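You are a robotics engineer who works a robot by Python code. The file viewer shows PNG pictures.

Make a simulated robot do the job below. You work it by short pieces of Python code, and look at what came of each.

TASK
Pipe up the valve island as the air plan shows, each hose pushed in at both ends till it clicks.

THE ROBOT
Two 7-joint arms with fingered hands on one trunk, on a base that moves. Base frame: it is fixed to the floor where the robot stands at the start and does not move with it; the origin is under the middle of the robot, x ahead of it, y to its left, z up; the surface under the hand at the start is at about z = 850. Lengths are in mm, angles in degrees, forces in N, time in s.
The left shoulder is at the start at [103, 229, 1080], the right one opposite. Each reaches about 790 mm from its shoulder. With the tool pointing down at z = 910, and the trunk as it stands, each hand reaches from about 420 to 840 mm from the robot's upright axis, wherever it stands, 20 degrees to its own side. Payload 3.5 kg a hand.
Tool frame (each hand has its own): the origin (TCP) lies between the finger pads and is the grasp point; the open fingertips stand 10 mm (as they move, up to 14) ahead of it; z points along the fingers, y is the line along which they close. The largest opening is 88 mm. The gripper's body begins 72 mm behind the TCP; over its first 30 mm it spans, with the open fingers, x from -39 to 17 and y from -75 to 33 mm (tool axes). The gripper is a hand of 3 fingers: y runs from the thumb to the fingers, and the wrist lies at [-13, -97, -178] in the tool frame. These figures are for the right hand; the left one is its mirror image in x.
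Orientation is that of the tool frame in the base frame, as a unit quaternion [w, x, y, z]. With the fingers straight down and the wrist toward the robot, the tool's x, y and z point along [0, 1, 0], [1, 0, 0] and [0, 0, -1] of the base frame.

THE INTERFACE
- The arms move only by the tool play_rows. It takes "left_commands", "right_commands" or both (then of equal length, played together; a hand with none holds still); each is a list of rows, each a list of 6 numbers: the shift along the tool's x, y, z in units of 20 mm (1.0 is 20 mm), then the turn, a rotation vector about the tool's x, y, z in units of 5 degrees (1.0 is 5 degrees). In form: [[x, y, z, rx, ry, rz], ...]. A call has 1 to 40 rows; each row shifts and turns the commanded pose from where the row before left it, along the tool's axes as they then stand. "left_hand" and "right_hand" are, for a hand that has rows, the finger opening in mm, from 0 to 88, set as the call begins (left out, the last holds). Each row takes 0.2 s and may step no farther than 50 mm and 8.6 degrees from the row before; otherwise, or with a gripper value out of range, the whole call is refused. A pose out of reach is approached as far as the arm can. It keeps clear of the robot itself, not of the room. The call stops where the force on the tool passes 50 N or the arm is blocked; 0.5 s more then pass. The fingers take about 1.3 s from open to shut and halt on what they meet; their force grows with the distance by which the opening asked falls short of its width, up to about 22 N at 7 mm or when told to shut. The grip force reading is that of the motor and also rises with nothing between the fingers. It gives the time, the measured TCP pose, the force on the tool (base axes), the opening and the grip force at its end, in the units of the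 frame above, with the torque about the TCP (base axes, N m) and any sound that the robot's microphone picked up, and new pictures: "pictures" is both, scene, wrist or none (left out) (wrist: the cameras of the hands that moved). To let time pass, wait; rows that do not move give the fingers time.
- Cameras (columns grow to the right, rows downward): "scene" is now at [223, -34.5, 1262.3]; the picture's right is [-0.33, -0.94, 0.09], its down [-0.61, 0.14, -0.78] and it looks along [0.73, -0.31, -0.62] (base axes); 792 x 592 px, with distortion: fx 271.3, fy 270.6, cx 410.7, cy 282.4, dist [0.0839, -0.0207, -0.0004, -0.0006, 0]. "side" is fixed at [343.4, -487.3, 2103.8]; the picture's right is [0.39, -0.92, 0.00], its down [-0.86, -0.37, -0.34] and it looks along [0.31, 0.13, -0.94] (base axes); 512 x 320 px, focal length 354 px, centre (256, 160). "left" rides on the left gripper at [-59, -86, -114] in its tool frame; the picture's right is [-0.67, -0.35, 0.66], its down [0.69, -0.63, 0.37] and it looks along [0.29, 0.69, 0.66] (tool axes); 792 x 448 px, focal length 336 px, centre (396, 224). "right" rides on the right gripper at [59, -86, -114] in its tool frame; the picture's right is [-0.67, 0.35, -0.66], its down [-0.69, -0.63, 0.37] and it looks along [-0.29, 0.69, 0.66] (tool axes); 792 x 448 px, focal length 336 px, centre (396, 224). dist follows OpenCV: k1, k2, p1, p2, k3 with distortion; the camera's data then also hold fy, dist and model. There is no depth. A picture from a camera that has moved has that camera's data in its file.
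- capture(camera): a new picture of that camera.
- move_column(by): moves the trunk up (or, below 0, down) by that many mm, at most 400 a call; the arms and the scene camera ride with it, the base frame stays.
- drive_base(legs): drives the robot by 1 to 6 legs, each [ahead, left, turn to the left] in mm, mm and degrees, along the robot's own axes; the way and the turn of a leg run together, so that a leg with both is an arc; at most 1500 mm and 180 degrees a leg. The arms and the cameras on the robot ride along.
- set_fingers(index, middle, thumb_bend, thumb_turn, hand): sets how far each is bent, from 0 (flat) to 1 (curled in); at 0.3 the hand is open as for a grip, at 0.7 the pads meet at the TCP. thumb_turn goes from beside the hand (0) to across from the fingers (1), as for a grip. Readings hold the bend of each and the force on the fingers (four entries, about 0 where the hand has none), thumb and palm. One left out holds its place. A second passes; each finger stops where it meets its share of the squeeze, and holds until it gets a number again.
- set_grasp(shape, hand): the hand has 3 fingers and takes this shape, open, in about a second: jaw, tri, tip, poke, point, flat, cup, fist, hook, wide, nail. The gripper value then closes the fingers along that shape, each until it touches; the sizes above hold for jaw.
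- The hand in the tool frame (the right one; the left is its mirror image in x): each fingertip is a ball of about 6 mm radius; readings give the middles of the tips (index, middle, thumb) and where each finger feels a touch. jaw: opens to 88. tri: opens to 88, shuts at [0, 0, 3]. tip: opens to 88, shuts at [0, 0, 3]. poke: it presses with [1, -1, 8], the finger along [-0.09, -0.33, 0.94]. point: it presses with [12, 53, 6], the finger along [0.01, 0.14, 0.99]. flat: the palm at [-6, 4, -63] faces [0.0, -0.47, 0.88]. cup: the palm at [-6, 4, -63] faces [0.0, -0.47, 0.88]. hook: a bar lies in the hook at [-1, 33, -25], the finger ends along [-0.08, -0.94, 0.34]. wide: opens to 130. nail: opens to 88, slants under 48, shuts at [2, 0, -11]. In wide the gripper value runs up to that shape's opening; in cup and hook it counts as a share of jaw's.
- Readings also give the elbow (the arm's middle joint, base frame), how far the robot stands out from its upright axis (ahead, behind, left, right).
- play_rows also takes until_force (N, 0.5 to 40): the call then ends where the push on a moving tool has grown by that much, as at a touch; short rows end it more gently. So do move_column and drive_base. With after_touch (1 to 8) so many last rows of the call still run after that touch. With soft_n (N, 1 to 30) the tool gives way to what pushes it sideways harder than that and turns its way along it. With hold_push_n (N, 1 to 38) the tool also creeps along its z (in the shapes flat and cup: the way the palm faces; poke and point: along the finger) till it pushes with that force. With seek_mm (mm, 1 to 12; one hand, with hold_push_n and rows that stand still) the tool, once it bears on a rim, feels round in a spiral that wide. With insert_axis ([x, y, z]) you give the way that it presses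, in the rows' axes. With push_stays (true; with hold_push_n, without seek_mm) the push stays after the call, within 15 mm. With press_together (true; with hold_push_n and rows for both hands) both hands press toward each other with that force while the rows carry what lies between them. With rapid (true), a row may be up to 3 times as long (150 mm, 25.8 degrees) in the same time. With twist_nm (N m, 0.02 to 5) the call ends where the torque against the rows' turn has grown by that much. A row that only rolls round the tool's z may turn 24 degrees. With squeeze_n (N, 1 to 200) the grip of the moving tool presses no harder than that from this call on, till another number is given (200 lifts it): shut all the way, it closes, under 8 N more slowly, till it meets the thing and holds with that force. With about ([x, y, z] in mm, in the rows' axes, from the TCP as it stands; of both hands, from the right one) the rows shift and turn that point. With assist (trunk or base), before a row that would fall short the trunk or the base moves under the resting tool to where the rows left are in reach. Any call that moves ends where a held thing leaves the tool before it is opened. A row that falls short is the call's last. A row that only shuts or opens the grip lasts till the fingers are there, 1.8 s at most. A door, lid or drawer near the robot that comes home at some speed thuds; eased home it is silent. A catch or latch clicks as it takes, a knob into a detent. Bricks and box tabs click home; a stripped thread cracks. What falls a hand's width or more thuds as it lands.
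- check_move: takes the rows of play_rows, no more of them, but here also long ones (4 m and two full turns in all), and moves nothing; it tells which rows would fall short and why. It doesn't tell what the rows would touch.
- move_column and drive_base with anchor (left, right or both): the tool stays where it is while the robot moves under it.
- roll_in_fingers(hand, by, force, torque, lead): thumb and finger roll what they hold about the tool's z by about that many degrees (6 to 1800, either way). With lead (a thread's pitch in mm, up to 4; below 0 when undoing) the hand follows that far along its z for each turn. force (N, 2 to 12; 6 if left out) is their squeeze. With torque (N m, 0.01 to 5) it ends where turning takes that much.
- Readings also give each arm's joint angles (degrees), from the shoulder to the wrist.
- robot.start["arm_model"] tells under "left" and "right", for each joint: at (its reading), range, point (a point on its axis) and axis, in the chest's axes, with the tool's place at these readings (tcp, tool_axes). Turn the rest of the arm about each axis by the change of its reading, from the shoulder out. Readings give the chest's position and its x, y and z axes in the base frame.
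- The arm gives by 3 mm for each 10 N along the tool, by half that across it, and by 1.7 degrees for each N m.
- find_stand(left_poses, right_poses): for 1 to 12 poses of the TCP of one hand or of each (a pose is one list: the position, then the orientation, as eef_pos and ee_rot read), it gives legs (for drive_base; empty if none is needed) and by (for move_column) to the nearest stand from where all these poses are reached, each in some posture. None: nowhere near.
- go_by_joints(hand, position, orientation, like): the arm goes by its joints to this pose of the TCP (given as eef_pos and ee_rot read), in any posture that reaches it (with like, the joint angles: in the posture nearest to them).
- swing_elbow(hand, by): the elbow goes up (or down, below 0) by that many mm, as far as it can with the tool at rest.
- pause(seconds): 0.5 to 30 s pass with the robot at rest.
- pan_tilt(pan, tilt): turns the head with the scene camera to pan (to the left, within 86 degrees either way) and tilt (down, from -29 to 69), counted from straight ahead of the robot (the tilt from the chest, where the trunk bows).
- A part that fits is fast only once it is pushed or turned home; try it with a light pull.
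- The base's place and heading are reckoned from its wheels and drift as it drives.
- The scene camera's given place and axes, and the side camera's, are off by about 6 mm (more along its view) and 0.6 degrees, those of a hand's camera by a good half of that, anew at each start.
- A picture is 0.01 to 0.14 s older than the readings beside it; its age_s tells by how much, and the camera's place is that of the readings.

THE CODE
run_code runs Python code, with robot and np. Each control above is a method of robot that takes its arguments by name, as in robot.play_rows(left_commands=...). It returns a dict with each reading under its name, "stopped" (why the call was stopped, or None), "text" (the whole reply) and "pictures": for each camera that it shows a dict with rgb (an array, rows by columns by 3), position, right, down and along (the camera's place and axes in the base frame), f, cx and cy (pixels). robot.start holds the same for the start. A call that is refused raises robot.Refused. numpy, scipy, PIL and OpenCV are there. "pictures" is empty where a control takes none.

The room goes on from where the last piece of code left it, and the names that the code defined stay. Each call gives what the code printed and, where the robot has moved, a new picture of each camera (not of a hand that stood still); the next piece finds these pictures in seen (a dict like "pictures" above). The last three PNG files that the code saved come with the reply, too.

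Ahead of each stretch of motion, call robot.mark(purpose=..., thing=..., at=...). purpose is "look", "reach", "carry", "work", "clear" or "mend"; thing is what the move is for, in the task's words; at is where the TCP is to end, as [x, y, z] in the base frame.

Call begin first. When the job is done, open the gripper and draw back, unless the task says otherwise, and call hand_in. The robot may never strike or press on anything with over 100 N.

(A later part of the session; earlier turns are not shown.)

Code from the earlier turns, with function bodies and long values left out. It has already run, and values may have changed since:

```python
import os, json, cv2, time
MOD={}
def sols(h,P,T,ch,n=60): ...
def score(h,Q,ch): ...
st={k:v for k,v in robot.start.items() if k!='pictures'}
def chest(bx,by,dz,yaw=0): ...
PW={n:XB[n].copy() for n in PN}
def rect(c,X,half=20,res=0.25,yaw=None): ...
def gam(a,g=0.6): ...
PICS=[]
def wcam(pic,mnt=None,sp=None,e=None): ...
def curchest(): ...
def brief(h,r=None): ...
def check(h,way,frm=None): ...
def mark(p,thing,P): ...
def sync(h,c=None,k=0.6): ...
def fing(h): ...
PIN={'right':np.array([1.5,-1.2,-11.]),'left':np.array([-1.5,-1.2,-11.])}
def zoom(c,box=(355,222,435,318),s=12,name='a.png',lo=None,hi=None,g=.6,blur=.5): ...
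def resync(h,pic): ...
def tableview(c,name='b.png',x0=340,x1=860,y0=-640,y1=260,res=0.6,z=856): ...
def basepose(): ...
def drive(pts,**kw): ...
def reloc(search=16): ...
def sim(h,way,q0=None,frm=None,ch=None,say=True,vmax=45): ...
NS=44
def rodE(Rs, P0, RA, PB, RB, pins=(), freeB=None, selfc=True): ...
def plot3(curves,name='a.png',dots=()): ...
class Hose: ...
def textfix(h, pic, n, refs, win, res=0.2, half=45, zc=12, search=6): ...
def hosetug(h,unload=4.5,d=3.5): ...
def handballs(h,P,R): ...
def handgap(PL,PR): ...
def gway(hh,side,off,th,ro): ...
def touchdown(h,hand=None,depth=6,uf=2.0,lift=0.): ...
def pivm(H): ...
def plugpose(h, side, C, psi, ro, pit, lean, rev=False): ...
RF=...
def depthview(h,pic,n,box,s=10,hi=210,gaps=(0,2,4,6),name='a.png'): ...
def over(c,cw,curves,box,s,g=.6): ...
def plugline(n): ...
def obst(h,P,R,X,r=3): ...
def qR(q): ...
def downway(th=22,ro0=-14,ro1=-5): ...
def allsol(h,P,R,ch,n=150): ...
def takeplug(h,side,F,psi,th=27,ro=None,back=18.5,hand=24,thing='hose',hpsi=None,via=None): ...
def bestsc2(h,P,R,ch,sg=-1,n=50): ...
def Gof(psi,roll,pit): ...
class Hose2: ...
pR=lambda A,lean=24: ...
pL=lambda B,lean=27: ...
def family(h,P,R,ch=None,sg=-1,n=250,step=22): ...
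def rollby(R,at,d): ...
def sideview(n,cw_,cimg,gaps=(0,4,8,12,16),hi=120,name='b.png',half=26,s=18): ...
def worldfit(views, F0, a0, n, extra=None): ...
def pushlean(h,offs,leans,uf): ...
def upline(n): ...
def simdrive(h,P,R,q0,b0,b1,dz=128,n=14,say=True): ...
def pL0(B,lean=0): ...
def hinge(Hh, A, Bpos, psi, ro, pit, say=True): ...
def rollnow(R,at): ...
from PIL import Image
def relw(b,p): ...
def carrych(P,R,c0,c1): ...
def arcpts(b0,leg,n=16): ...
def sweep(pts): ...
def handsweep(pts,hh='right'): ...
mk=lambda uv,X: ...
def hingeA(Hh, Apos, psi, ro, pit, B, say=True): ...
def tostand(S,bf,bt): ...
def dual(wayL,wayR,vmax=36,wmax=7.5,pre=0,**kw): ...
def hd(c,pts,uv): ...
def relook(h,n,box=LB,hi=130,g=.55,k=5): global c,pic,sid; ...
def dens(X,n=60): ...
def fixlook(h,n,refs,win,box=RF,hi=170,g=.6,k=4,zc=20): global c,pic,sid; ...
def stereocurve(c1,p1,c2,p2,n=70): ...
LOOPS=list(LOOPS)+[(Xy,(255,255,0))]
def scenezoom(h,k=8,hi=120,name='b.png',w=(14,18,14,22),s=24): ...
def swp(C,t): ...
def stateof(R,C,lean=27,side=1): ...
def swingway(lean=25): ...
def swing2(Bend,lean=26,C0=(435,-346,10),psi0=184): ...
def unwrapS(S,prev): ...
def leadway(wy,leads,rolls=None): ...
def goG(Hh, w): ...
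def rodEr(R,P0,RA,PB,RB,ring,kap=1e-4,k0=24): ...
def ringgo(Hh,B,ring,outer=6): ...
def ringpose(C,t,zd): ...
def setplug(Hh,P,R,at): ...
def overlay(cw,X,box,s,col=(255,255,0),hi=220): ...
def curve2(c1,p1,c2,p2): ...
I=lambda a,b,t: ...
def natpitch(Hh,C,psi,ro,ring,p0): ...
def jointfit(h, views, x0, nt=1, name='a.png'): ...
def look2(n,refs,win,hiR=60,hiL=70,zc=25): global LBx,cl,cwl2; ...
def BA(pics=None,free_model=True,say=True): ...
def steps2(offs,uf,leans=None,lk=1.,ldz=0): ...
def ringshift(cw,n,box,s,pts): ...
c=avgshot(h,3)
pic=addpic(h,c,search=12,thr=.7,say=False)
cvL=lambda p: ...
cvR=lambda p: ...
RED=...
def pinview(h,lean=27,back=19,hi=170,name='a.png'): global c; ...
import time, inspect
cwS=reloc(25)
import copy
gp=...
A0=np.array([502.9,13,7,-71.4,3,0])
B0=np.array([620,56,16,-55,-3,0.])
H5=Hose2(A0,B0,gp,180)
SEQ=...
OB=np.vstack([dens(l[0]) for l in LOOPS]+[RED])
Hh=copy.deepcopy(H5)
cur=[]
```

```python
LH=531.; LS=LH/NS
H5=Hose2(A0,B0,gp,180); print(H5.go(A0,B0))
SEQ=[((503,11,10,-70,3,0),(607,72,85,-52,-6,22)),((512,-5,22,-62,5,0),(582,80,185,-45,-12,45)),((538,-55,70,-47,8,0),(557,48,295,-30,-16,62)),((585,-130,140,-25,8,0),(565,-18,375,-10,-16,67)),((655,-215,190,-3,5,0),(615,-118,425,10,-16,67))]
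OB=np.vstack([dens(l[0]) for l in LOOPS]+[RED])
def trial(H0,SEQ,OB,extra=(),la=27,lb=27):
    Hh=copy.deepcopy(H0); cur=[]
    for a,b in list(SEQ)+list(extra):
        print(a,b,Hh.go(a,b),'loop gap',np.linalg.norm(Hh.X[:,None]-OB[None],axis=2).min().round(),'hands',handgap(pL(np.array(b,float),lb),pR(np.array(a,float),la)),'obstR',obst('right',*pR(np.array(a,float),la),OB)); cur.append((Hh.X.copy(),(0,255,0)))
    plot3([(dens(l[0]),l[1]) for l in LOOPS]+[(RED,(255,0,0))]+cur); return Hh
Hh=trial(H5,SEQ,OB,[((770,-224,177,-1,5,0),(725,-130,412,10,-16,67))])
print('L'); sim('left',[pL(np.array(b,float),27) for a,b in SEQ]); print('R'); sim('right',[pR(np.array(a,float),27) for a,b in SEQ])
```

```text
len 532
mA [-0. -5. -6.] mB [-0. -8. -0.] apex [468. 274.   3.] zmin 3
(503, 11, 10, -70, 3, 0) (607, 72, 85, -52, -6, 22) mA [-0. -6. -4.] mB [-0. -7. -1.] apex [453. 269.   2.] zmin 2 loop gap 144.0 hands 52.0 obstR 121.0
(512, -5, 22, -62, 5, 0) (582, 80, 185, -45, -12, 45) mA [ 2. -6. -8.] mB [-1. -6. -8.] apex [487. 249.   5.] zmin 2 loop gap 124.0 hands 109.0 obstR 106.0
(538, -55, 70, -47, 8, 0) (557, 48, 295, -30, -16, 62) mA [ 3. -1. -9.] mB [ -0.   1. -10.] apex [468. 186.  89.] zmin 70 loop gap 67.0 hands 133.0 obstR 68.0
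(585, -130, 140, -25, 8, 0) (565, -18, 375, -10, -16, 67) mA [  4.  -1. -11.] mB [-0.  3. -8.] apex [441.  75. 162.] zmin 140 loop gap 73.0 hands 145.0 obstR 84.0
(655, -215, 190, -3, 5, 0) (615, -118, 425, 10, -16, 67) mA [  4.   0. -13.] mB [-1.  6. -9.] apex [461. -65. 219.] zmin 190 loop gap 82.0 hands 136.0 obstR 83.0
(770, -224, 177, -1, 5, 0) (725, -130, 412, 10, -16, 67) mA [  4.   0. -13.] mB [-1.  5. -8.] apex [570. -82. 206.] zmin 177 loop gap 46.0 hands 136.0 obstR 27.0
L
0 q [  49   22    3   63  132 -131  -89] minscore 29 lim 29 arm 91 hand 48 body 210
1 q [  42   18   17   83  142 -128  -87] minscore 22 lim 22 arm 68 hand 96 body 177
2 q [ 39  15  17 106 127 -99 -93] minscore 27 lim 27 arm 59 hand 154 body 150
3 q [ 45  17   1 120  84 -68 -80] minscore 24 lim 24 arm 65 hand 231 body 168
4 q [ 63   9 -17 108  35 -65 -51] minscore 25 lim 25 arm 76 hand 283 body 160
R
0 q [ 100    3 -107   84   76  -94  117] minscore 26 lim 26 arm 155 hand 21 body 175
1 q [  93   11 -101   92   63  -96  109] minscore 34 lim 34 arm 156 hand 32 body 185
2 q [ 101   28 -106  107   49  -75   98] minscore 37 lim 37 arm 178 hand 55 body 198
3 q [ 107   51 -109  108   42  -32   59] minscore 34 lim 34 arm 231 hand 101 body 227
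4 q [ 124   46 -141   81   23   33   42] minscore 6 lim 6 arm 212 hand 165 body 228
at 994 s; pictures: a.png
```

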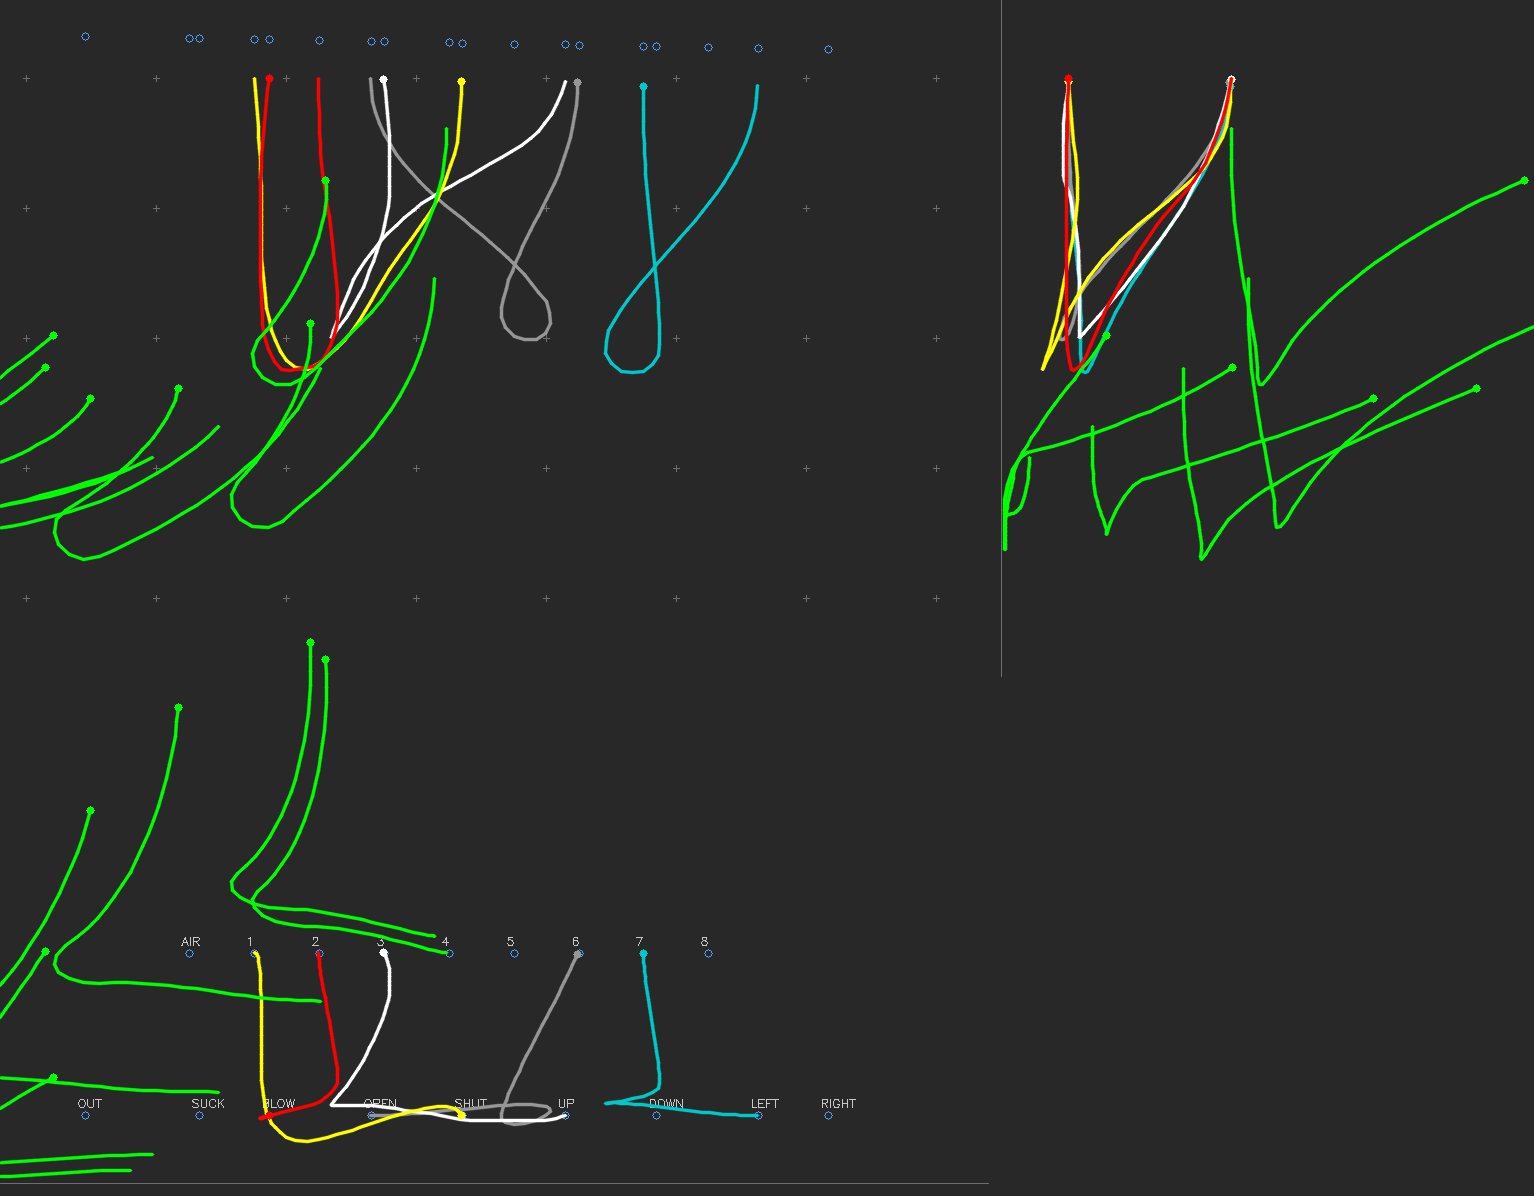

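```python
P4=pR(np.array((770,-224,177,-1,5,0.)),26); P4i=pR(np.array((808,-225,177,-1,5,0.)),28)
for b in ((138,-65,-3),(138,-65,-12),(138,-100,-3),(138,-130,-3),(138,-30,-3),(100,-65,-3)):
    ch=chest(b[0],b[1],110,b[2]); print(b,[(bestsc2('right',*P_,ch,-1),bestsc2('right',*P_,ch,1)) for P_ in (P4,P4i)])
ch=chest(138,-65,110,-3); Q,_=sols('right',*P4,ch,60); s_=score('right',Q,ch); o=np.argsort(-s_)
for i in o[::4][:14]: print(Q[i].round().astype(int),int(s_[i]))
```

```text
(138, -65, -3) [(49, 49), (35, 35)]
(138, -65, -12) [(32, 33), (7, 7)]
(138, -100, -3) [(48, 50), (35, 36)]
(138, -130, -3) [(45, 50), (35, 35)]
(138, -30, -3) [(47, 48), (33, 34)]
(100, -65, -3) [(31, 32), (7, 7)]
[ 95  53 -91  70 -53  46  83] 50
[ 80  49 -61  70 -86  61  91] 49
[ 63  26 -11  69  98 -98 -43] 49
[ 106   51 -112   70  -25   40   69] 35
[ 89  53 -78  70 140 -51 -65] 24
[ 94  53 -88  70 148 -47 -71] 16
[  77  -10   55   70   53 -135  -56] 13
[106 -14 110  70  98 120   6] 9
[ 115   47 -128   70 -160  -40 -106] 4
[121  -3 143  69  83  98   5] 3
at 994 s; pictures: none, as the robot has not moved
```

```python
wR=[pR(np.array(a,float),27) for a,b in SEQ]; wL=[pL(np.array(b,float),27) for a,b in SEQ]
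print(check('right',wR)); print(check('left',wL))
for ro,pit in ((5,0),(10,0),(15,0),(10,8),(15,10),(0,0),(-5,0)):
    S2=[a for a,b in SEQ[:3]]+[(585,-130,140,-25,ro+3,pit),(655,-215,190,-3,ro,pit)]
    q,o=sim('right',[pR(np.array(a,float),27) for a in S2],say=False); print(ro,pit,q.round(),[int(x[0]) for x in o])
print(st['right_elbow'] if 'right_elbow' in st else [k for k in st])
```

```text
('every row is in reach', 9)
('every row is in reach', 14)
5 0 [ 124.   46. -141.   81.   23.   33.   42.] [25, 34, 37, 33, 5]
10 0 [ 115.   54. -126.   81.    6.   30.   53.] [25, 34, 37, 32, 21]
15 0 [  99.   60. -101.   82.  -24.   31.   72.] [25, 34, 37, 31, 36]
10 8 [ 112.   58. -121.   87.   10.   20.   45.] [25, 34, 37, 31, 26]
15 10 [ 97.  63. -99.  88. -19.  20.  64.] [25, 34, 37, 30, 36]
0 0 [ 91.  57. -81.  82. 126. -48. -50.] [25, 34, 37, 35, 37]
-5 0 [ 91.  55. -79.  81. 121. -54. -44.] [25, 34, 37, 35, 43]
[367.2, -172.3, 1198.1]
at 994 s; pictures: scene, side
```

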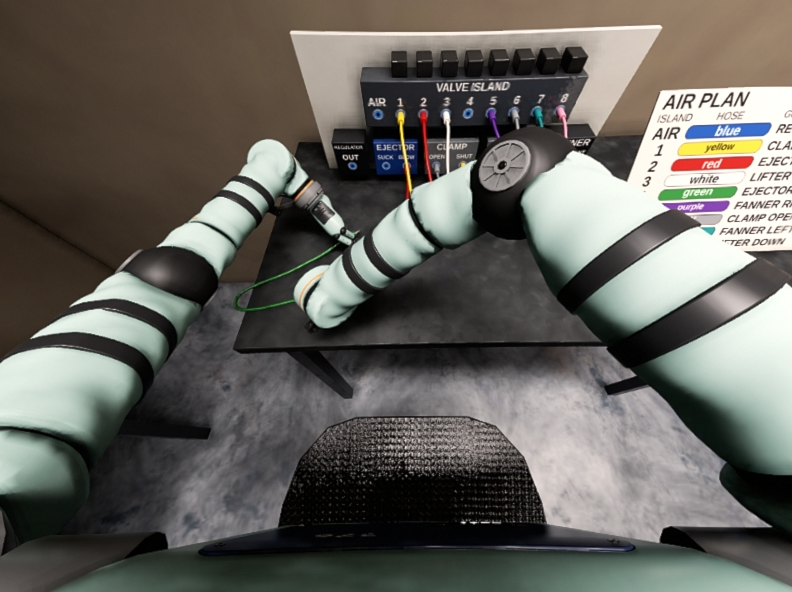

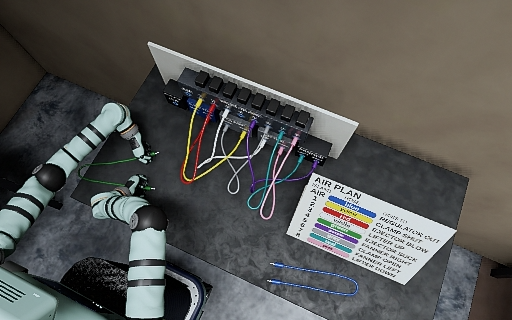

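```python
SEQ=[((503,11,10,-70,3,0),(607,72,85,-52,-6,22)),((512,-5,22,-62,4,0),(582,80,185,-45,-12,45)),((538,-55,70,-47,3,0),(557,48,295,-30,-16,62)),((585,-130,140,-25,-1,0),(565,-18,375,-10,-16,67)),((655,-215,190,-3,-3,0),(615,-118,425,10,-16,67))]
Hh=trial(H5,SEQ,OB)
wR=[pR(np.array(a,float),27) for a,b in SEQ]; wL=[pL(np.array(b,float),27) for a,b in SEQ]
mark('carry','green hose',wR[2][0])
r=dual(wL[:3],wR[:3],vmax=32,wmax=7)
Image.fromarray(np.hstack([pinview('left',name=None),pinview('right',name=None)])[::2,::2]).save('a.png')
```

```text
(503, 11, 10, -70, 3, 0) (607, 72, 85, -52, -6, 22) mA [-0. -6. -4.] mB [-0. -7. -1.] apex [453. 269.   2.] zmin 2 loop gap 144.0 hands 52.0 obstR 121.0
(512, -5, 22, -62, 4, 0) (582, 80, 185, -45, -12, 45) mA [ 2. -6. -8.] mB [-1. -6. -8.] apex [487. 249.   5.] zmin 2 loop gap 124.0 hands 108.0 obstR 106.0
(538, -55, 70, -47, 3, 0) (557, 48, 295, -30, -16, 62) mA [ 4. -0. -9.] mB [ -0.   1. -10.] apex [467. 186.  89.] zmin 70 loop gap 67.0 hands 117.0 obstR 69.0
(585, -130, 140, -25, -1, 0) (565, -18, 375, -10, -16, 67) mA [  4.   1. -11.] mB [-1.  3. -8.] apex [440.  74. 163.] zmin 140 loop gap 73.0 hands 117.0 obstR 86.0
(655, -215, 190, -3, -3, 0) (615, -118, 425, 10, -16, 67) mA [  5.   2. -13.] mB [-1.  6. -9.] apex [460. -66. 220.] zmin 190 loop gap 82.0 hands 111.0 obstR 78.0
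rows 13
left t=997.0 P=[ 564.2   38.9 1147.2] F=[-0.7  1.7 -0.4] M=[ 0.01 -0.02 -0.02] w=7.4 g=9.7 q=[  36   29    6  107  131  -80 -104] el=[288. 286. 966.] err=[-0.  -0.7 -0.4] 0.3deg
  tips [[-2.8, 8.0, -10.3], [6.3, -2.6, -50.2], [-2.8, -12.7, -11.7]] ff [9.2, 0.0, 0.0, 0.0, 9.3, 0.0] touch [[-3.1, 5.1, -11.7], None, [-2.6, -9.2, -11.6]]
right t=997.0 P=[542.9 -57.6 911.8] F=[-0.3  0.2 -0.1] M=[0.02 0.   0.02] w=7.1 g=17.2 q=[ 112   23 -116  104   56  -65  101] el=[ 400. -287. 1269.] err=[-0.6  0.8 -0.2] 0.3deg
  tips [[4.3, 8.5, -10.0], [-7.3, -2.4, -49.4], [2.8, -11.8, -11.7]] ff [14.6, 0.1, 0.0, 0.1, 14.5, 0.0] touch [[3.8, 5.4, -9.5], None, [3.3, -8.1, -9.8]]
at 998 s; pictures: scene, right, left, side, a.png
```

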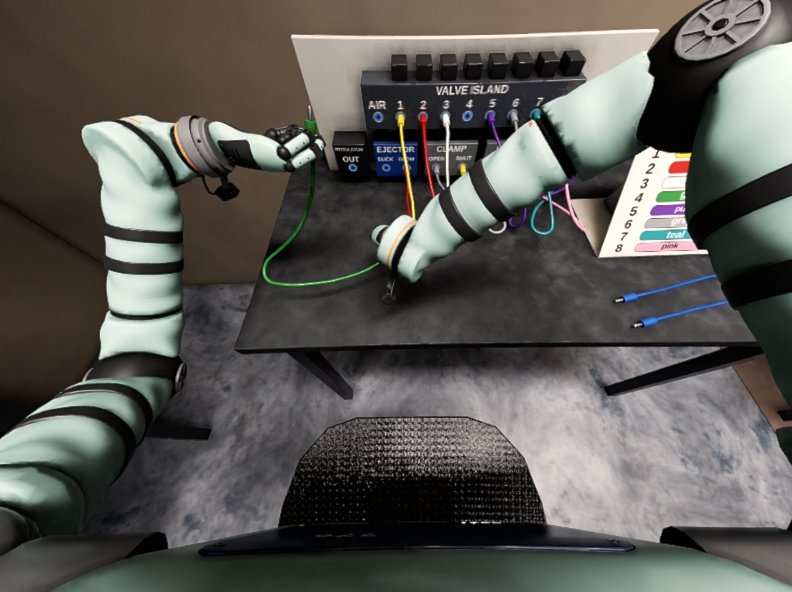

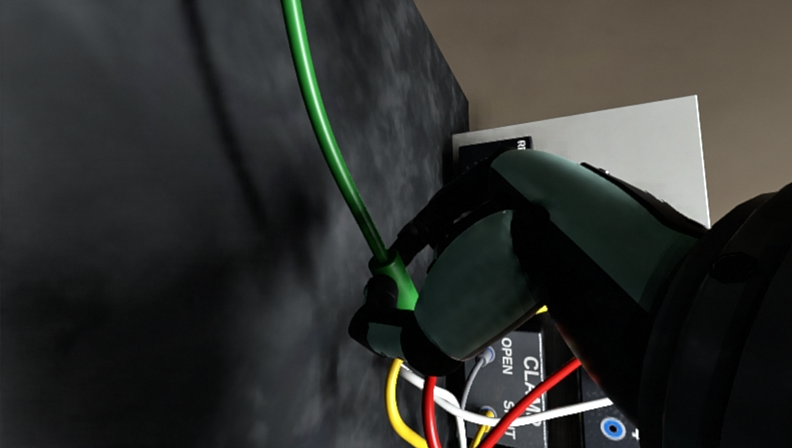

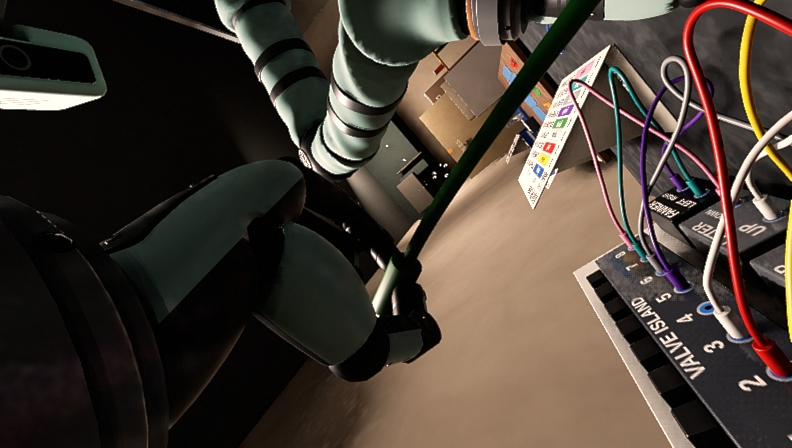

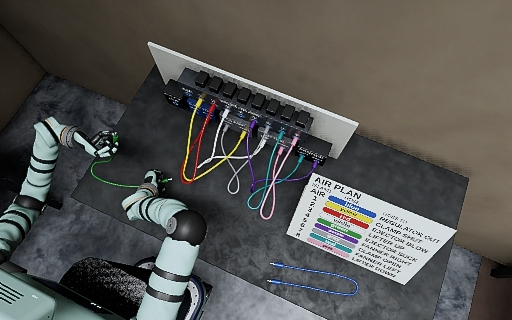

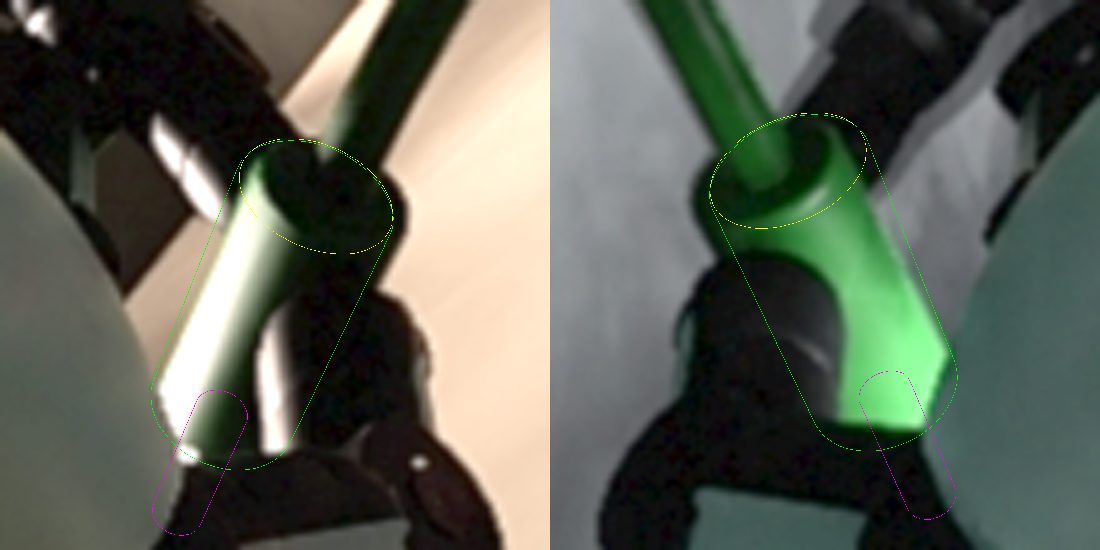

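```python
print(check('right',wR[3:]),check('left',wL[3:])); sim('right',wR[3:]); sim('left',wL[3:])
mark('carry','green hose',wR[4][0])
r=dual(wL[3:],wR[3:],vmax=32,wmax=7)
Image.fromarray(np.hstack([pinview('left',name=None),pinview('right',name=None)])[::2,::2]).save('a.png')
```

```text
('every row is in reach', 6) ('every row is in reach', 6)
0 q [ 108   48 -107  104   64  -38   40] minscore 37 lim 37 arm 241 hand 105 body 224
1 q [ 90  55 -79  81 122 -51 -47] minscore 42 lim 42 arm 203 hand 171 body 264
0 q [ 45  19   0 120  84 -66 -81] minscore 24 lim 24 arm 77 hand 231 body 182
1 q [ 62   7 -15 108  35 -65 -54] minscore 26 lim 26 arm 77 hand 283 body 148
rows 10
left t=1001.0 P=[ 626.1 -121.7 1276.4] F=[-0.1  1.  -1.2] M=[ 0.02  0.   -0.01] w=8.4 g=9.8 q=[ 64  11 -18 109  35 -64 -48] el=[ 383.  149. 1038.] err=[ 0.4 -1.9 -2.1] 0.1deg
  tips [[-2.8, 8.0, -10.3], [6.3, -2.6, -50.2], [-2.8, -12.7, -11.7]] ff [8.7, 0.0, 0.0, 0.0, 8.6, 0.0] touch [[-2.7, 4.7, -11.2], None, [-3.5, -8.7, -11.5]]
right t=1001.0 P=[ 659.8 -215.8 1032.9] F=[-0.1  0.3 -0.9] M=[-0.02  0.01  0.03] w=6.7 g=22.6 q=[ 129   42 -146   82   19   30   49] el=[ 351. -371. 1360.] err=[-1.5 -1.2  1.1] 0.1deg
  tips [[3.1, 7.8, -11.1], [-7.3, -2.4, -49.4], [3.2, -12.2, -12.0]] ff [18.2, 0.0, 0.0, 0.0, 18.4, 0.1] touch [[2.8, 5.3, -10.6], None, [3.4, -7.7, -10.5]]
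at 1001 s; pictures: scene, right, left, side, a.png
```

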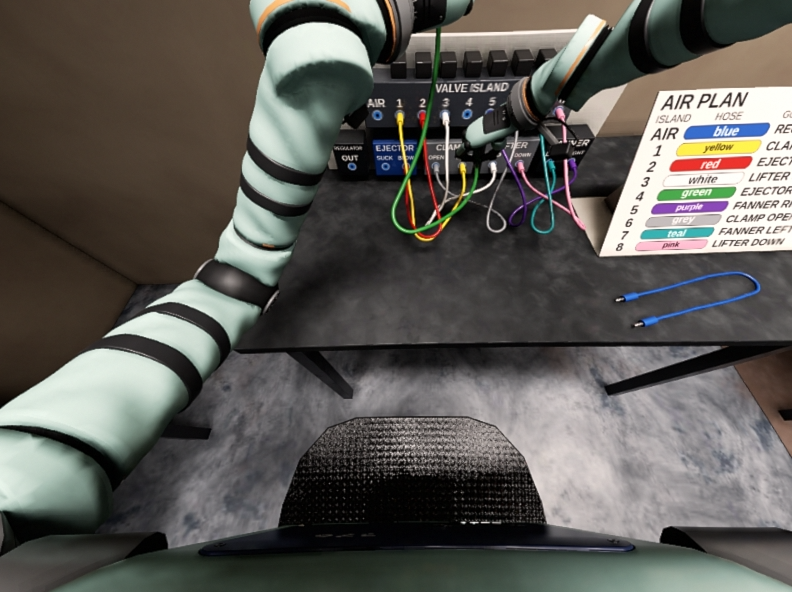

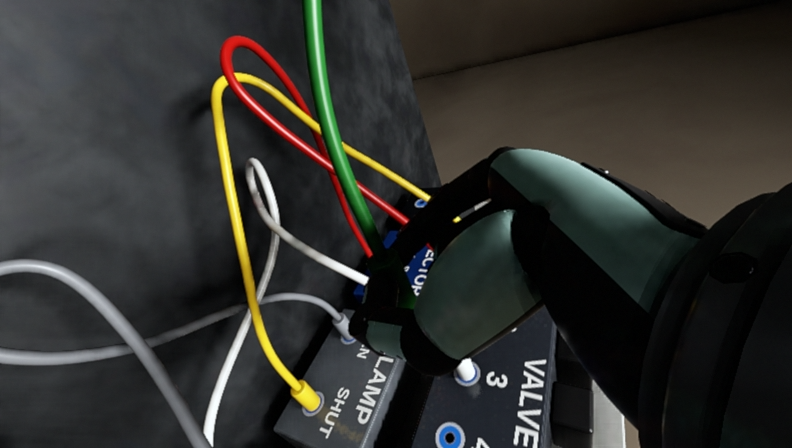

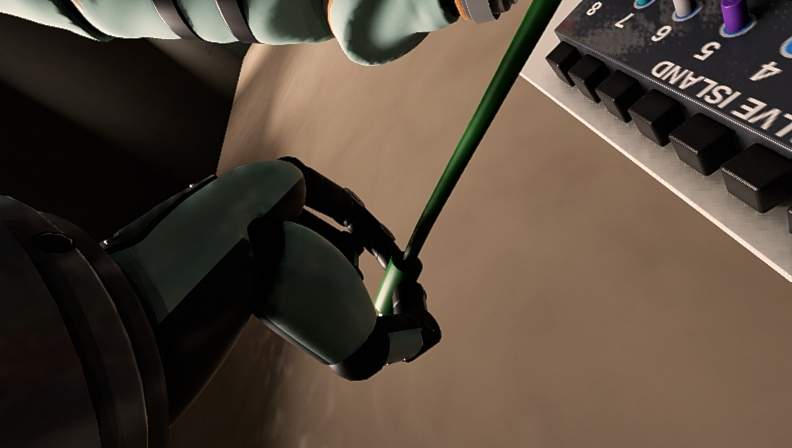

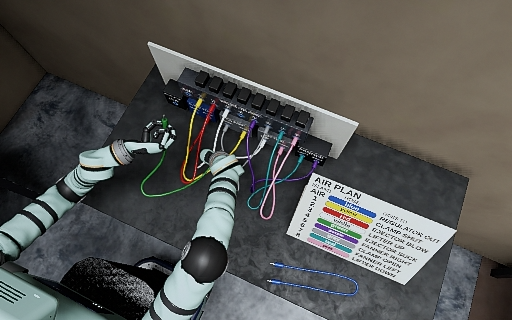

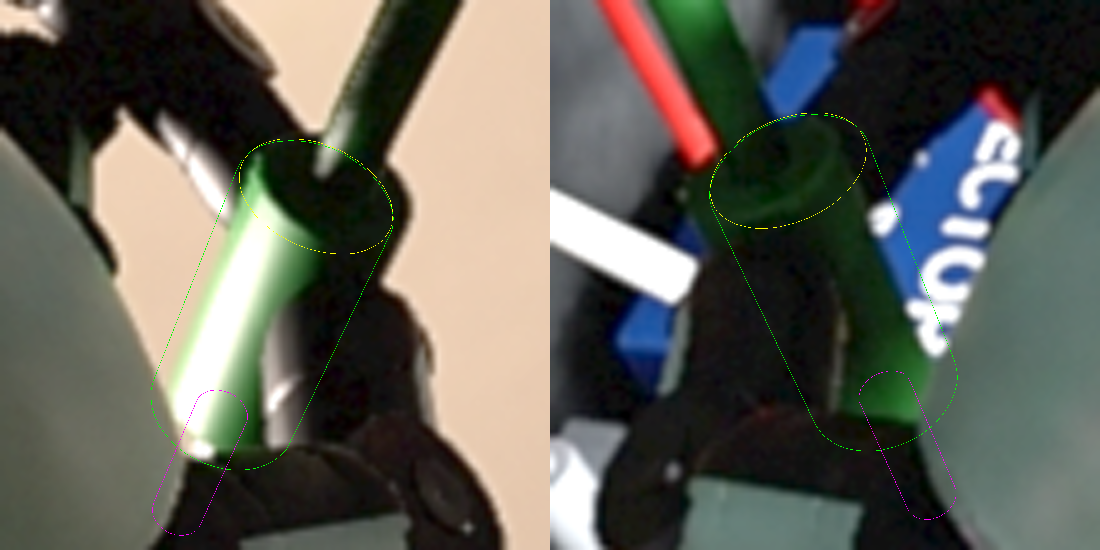

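```python
print(MOD['right']['lim'].tolist(), basepose())
for b in ((138,-68,-2),(145,-75,-2),(150,-78,-2)):
    print(b,sweep([b]),handsweep([b]))
```

```text
[[-66.0, 170.0], [-23.0, 147.0], [-147.0, 147.0], [2.0, 144.0], [-164.0, 164.0], [-164.0, 164.0], [-172.0, 172.0]] (np.float64(48.81373945456896), np.float64(-70.13548375956958), np.float64(-1.96012034839993))
base [135, 129, 123, 117, 111, 105, 99, 94, 88, 82, 76, 70, 64, 58, 52, 46]
left [137, 137, 137, 137, 137, 137, 137, 137, 137, 137, 137, 137, 137, 137, 137, 137]
right [168, 162, 156, 150, 145, 139, 133, 127, 121, 115, 109, 103, 97, 91, 85, 79]
[(653, -216, 294), (663, -216, 294), (673, -215, 294), (683, -215, 295), (693, -215, 296), (702, -215, 297), (712, -215, 299), (722, -214, 300), (732, -214, 302), (742, -214, 304)]
(138, -68, -2) [ 46 137  79] None
base [135, 129, 122, 116, 109, 103, 97, 90, 84, 77, 71, 65, 58, 52, 45, 39]
left [137, 137, 137, 137, 137, 137, 137, 137, 137, 137, 137, 137, 137, 137, 137, 137]
right [168, 162, 155, 149, 143, 136, 130, 123, 117, 111, 104, 98, 91, 85, 79, 72]
[(653, -216, 294), (664, -216, 293), (674, -217, 293), (685, -217, 293), (696, -218, 293), (706, -219, 294), (717, -219, 295), (728, -220, 296), (738, -220, 297), (749, -221, 299)]
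(145, -75, -2) [ 39 137  72] None
base [135, 128, 122, 115, 108, 101, 95, 88, 81, 74, 68, 61, 54, 47, 41, 34]
left [137, 137, 137, 137, 137, 137, 137, 137, 137, 137, 137, 137, 137, 137, 137, 137]
right [168, 162, 155, 148, 141, 135, 128, 121, 114, 108, 101, 94, 87, 81, 74, 67]
[(653, -216, 294), (664, -217, 293), (675, -218, 292), (687, -218, 292), (698, -219, 292), (709, -220, 293), (720, -221, 293), (732, -222, 294), (743, -223, 296), (754, -224, 297)]
(150, -78, -2) [ 34 137  67] None
at 1001 s; pictures: none, as the robot has not moved
```

```python
b0=np.array(basepose())
for bt in ((143,-70,-2),(150,-70,-2),(150,-60,-2)):
    bt=np.array(bt,float)
    way=[pR(tostand(s,bt,b0),l) for s,l in (((770,-224,177,-1,5,0),26),((797,-225,177,-1,5,0),26),((815,-225,177,-1,5,0),30))]
    print(bt,check('right',way)); sim('right',way)
    ch=chest(bt[0],bt[1],110,bt[2]); print('SUCK',[bestsc2('left',*pL(np.array(s,float),l),ch) for s,l in (((775,-33,52,4,-10,0),24),((818,-33,52,4,-10,0),28),((818,-33,52,0,-5,0),28))])
print(curchest()[0],chest(b0[0],b0[1],110,b0[2])[0])
```

```text
[143. -70.  -2.] ('every row is in reach', 3)
0 q [ 116   46 -133   71    8   39   48] minscore 14 lim 14 arm 184 hand 148 body 243
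1 q [ 110   43 -127   60   -3   45   54] minscore 20 lim 20 arm 168 hand 121 body 247
2 q [ 105   44 -117   56  -13   43   57] minscore 30 lim 30 arm 161 hand 105 body 251
SUCK [48, 33, 30]
[150. -70.  -2.] ('every row is in reach', 3)
0 q [ 117   47 -133   74    9   37   48] minscore 14 lim 14 arm 187 hand 155 body 245
1 q [ 111   45 -127   63   -3   43   54] minscore 20 lim 20 arm 171 hand 128 body 249
2 q [ 106   45 -118   60  -12   41   57] minscore 29 lim 29 arm 163 hand 112 body 253
SUCK [50, 36, 34]
[150. -60.  -2.] ('every row is in reach', 3)
0 q [ 116   48 -134   73    8   38   48] minscore 13 lim 13 arm 181 hand 154 body 249
1 q [ 111   46 -127   63   -3   44   53] minscore 20 lim 20 arm 165 hand 128 body 251
2 q [ 106   46 -118   59  -13   42   56] minscore 29 lim 29 arm 157 hand 112 body 255
SUCK [49, 36, 33]
[  54.61  -71.53 1178.4 ] [  60.13  -72.72 1173.33]
at 1001 s; pictures: scene, side
```

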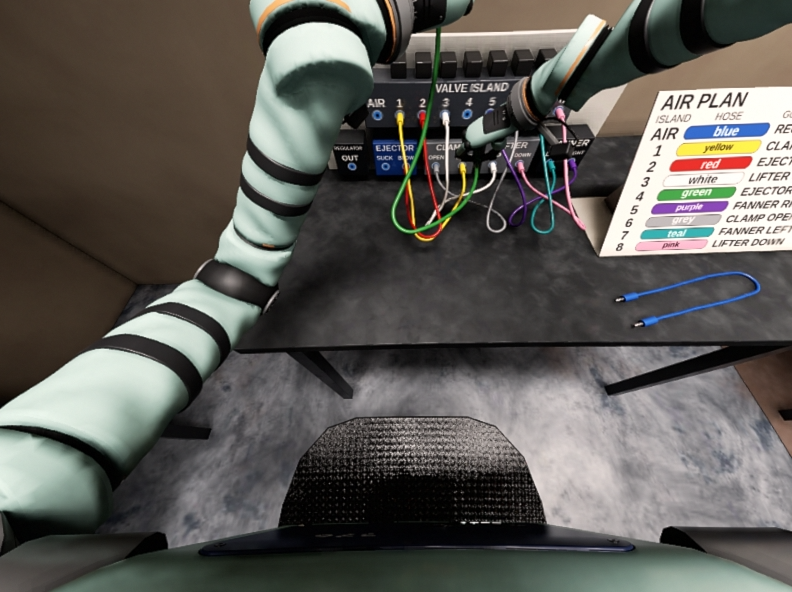

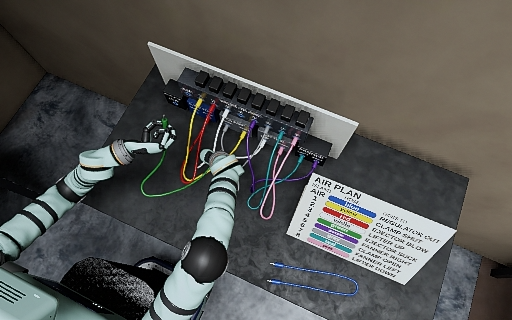

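```python
bt=np.array((146,-72,-2.)); sA=tostand(SEQ[4][0],b0,bt); print(sA.round())
mark('carry','green hose',pR(sA,27)[0])
r=drive([tuple(bt)]); cwS=reloc(25)
for hh in ('left','right'): brief(hh); fing(hh)
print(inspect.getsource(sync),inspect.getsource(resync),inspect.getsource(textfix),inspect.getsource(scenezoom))
```

```text
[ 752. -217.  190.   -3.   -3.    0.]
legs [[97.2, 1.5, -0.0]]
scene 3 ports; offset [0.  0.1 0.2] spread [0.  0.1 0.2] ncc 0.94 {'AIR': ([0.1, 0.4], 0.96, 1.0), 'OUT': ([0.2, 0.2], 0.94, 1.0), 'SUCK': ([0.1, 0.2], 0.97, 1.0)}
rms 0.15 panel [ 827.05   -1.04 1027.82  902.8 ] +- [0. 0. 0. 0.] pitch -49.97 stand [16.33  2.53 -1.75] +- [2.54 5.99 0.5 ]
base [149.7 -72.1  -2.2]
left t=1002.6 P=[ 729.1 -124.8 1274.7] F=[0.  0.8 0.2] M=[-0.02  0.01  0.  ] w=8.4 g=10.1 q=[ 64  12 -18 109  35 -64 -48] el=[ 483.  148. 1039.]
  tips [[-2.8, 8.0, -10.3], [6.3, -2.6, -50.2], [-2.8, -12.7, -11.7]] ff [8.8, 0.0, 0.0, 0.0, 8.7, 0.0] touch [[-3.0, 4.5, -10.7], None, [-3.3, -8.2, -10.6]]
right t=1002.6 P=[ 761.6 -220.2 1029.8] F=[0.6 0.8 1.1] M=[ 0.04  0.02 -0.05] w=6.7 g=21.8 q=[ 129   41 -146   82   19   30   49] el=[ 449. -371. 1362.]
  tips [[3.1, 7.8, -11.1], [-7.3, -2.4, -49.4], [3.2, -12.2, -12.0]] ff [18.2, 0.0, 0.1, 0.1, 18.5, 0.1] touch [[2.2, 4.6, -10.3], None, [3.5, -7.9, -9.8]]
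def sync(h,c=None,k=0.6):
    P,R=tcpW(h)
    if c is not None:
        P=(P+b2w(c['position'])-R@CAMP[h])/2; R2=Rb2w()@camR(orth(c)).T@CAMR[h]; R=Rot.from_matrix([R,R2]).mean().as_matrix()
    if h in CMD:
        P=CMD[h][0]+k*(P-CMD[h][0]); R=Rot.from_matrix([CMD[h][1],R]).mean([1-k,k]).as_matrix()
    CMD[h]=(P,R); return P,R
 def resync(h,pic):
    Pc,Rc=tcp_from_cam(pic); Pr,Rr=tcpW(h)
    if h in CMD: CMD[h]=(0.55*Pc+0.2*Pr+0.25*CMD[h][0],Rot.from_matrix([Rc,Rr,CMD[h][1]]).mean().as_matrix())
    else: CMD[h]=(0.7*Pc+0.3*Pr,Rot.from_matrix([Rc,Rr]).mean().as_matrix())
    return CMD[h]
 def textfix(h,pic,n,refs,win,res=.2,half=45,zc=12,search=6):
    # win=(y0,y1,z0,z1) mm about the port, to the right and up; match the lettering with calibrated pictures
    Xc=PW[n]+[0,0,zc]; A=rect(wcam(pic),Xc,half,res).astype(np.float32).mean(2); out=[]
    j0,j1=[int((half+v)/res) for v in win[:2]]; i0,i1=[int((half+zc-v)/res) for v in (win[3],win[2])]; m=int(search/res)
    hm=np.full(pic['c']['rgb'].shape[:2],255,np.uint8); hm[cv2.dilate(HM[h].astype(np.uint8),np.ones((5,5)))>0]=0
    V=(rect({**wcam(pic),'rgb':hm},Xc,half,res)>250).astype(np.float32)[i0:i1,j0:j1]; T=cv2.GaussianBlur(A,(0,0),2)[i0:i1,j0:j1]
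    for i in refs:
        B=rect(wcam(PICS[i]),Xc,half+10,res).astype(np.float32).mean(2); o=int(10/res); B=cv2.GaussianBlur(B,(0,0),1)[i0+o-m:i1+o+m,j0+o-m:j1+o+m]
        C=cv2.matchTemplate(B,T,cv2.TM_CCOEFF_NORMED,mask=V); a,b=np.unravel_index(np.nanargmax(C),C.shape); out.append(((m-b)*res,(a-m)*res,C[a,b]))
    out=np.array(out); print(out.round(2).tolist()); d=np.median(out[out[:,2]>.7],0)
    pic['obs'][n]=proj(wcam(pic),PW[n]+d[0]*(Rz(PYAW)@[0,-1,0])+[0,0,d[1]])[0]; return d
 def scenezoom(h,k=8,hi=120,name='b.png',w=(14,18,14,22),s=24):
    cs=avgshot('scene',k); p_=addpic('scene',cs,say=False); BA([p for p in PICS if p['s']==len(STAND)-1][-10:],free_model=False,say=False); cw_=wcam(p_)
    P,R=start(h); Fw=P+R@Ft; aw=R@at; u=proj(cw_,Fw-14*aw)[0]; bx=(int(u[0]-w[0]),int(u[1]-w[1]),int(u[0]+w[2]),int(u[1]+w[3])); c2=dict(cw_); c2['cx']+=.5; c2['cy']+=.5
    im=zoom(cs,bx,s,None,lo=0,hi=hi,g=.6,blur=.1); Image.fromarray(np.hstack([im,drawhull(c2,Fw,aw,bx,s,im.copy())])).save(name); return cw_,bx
at 1003 s; pictures: scene, right, left, side
```

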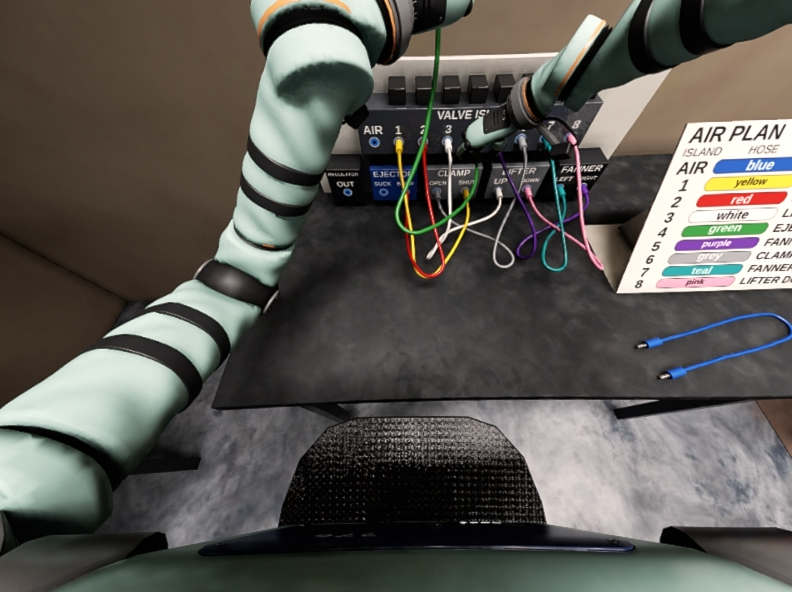

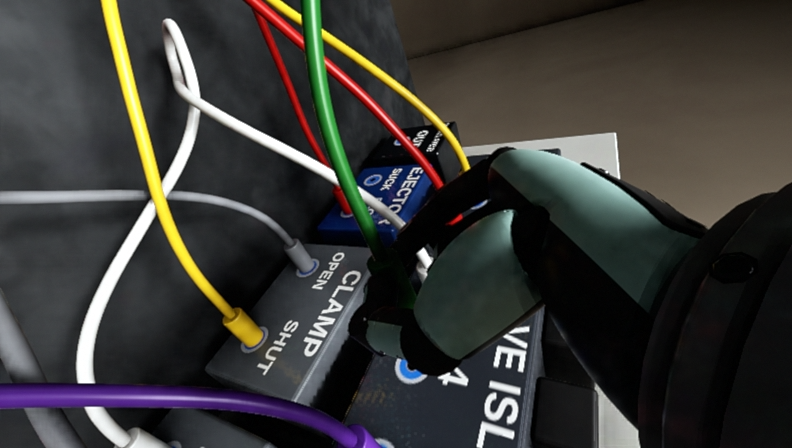

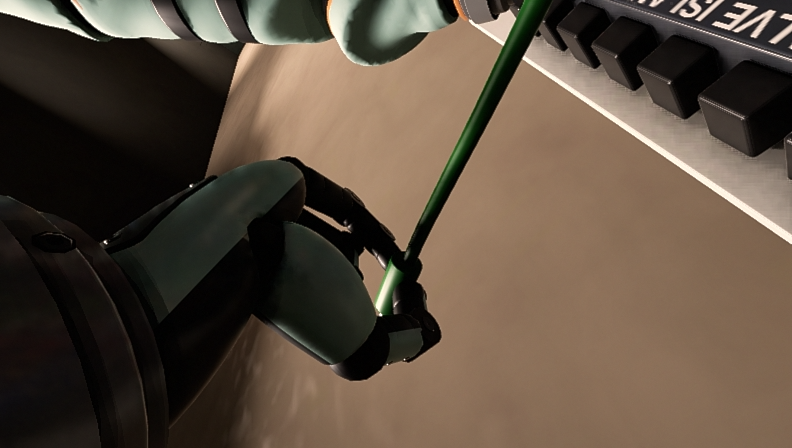

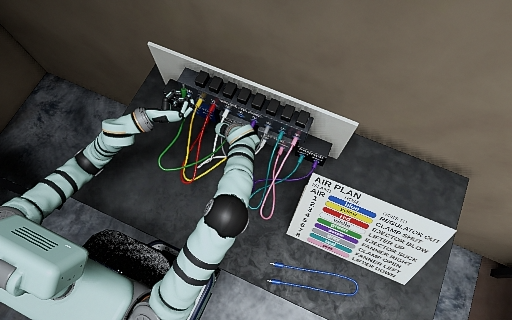

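```python
h='right'; lean=27; at=np.array([-np.cos(np.radians(lean)),0,np.sin(np.radians(lean))]); Ft=PIN[h]+19*at
ref4=[i for i,p in enumerate(PICS) if '4' in p['obs'] and p['c'].get('name',p.get('cam','')) !='scene']
print([(i,PICS[i].get('cam',PICS[i].get('h')),round(np.linalg.norm(wcam(PICS[i])['position']-PW['4']))) for i in ref4 if np.linalg.norm(wcam(PICS[i])['position']-PW['4'])<330], PICS[-1].keys())
fixlook(h,'4',None,None,hi=70,k=6)
Image.fromarray(zoom(c,(340,300,520,448),6,None,hi=220,g=.7)).save('b.png')
```

```text
[(47, None, 227), (79, None, 241), (80, None, 254), (81, None, 260), (85, None, 259), (120, None, 150), (174, None, 253), (176, None, 254), (178, None, 256), (190, None, 307), (192, None, 309), (193, None, 300), (194, None, 300), (209, None, 268), (210, None, 265), (211, None, 262), (212, None, 265), (220, None, 297), (243, None, 286), (244, None, 286), (246, None, 276), (247, None, 269), (248, None, 266), (249, None, 269)] dict_keys(['k', 'c', 's', 'e', 'st', 'obs'])
{'SUCK': [-0.0, 0.0]}
cam [ 760.2 -219.7 1030.7] read [ 761.1 -219.5 1029.8] used [ 760.5 -219.6 1030.5]
  tip (est) rel port [-38.5   2.7  11.7] heading -2.2 pitch -0.1
at 1004 s; pictures: a.png, b.png
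```

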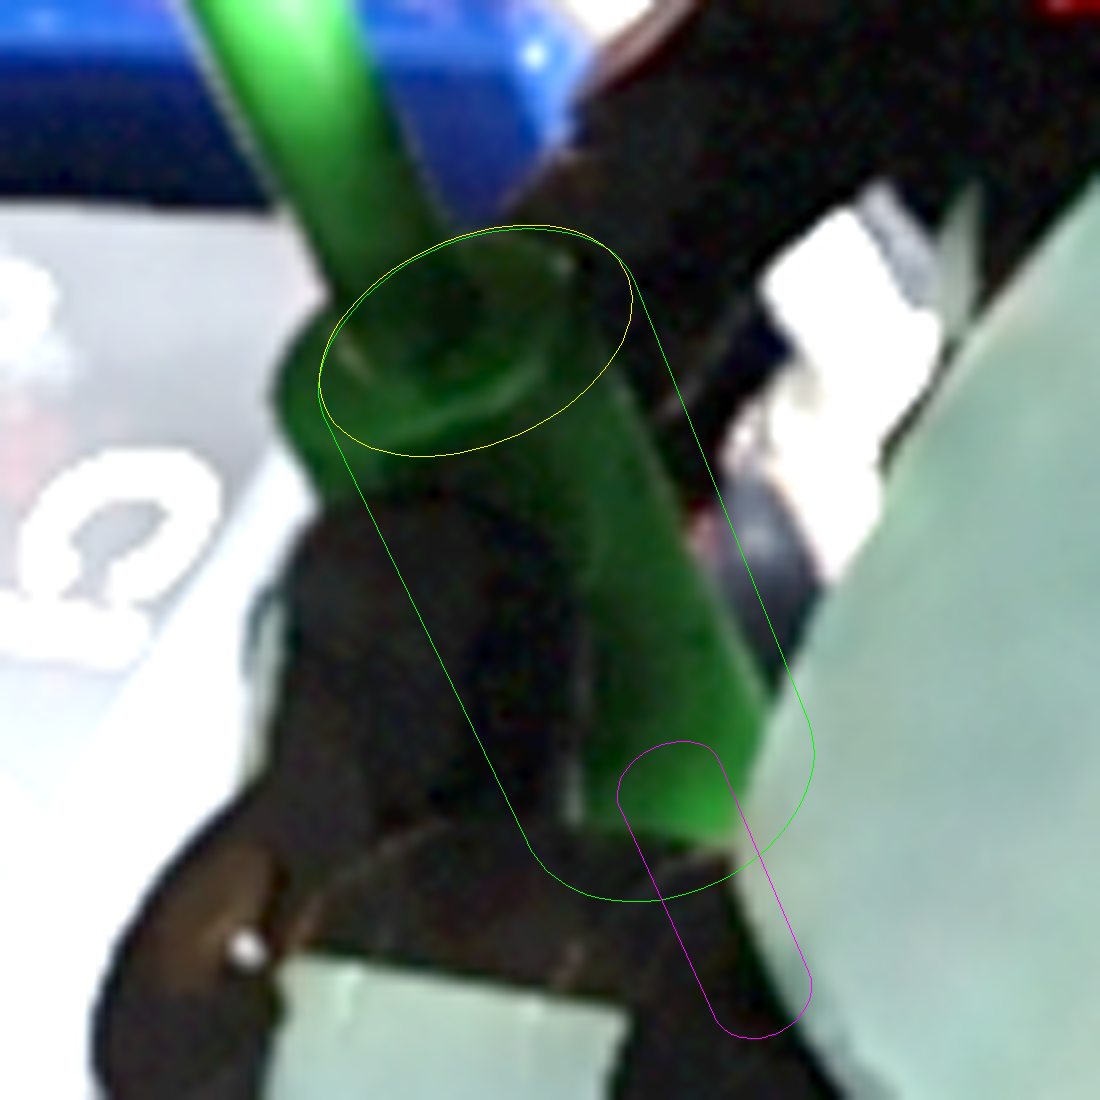

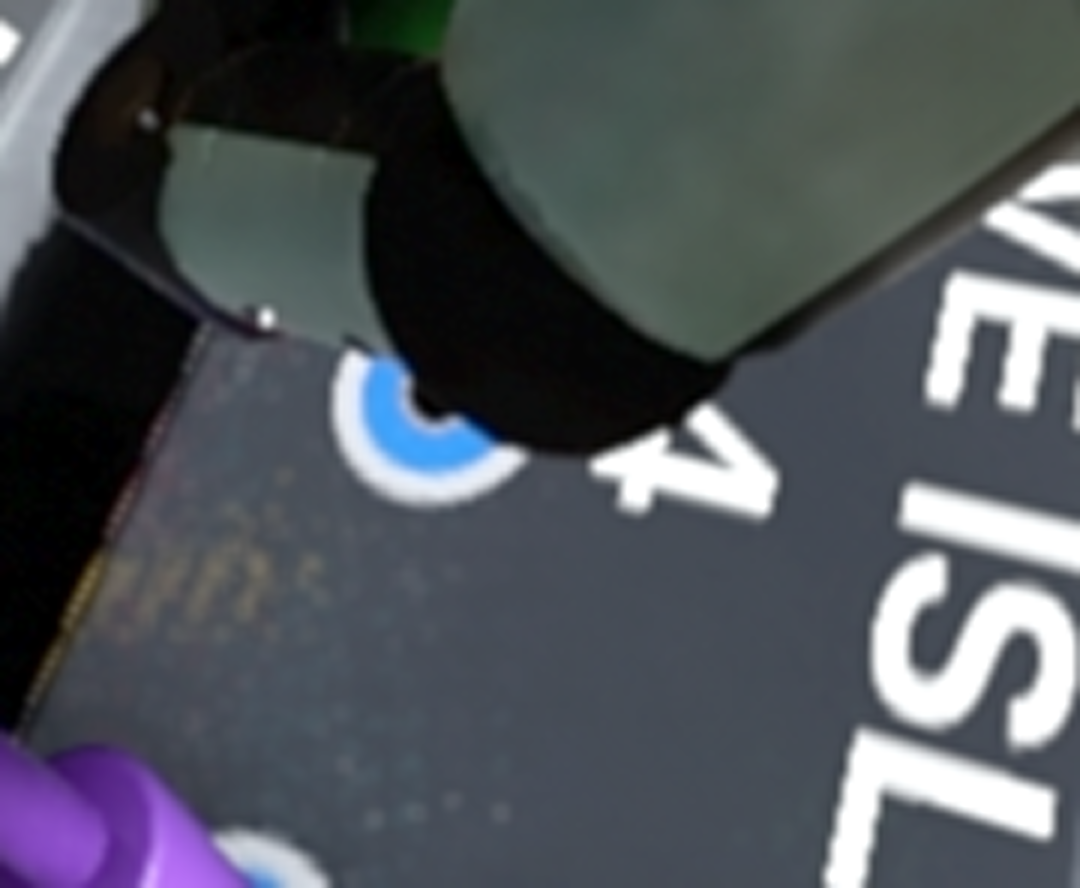

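```python
A_=rect(wcam(pic),PW['4']+[0,0,20],55,.2); B_=rect(wcam(PICS[120]),PW['4']+[0,0,20],55,.2); C_=rect(wcam(PICS[47]),PW['4']+[0,0,20],55,.2)
im=np.hstack([gam(x,.7) for x in (A_,B_,C_)]).copy()
for k in range(3):
    for r_ in (3,9,12.5): cv2.circle(im,(275+550*k,375),int(r_/.2),(255,0,0),1)
Image.fromarray(im).save('b.png')
Image.fromarray(zoom(c,RF,10,None,hi=45,g=.7)).save('a.png')
```

```text
at 1004 s; pictures: b.png, a.png
```

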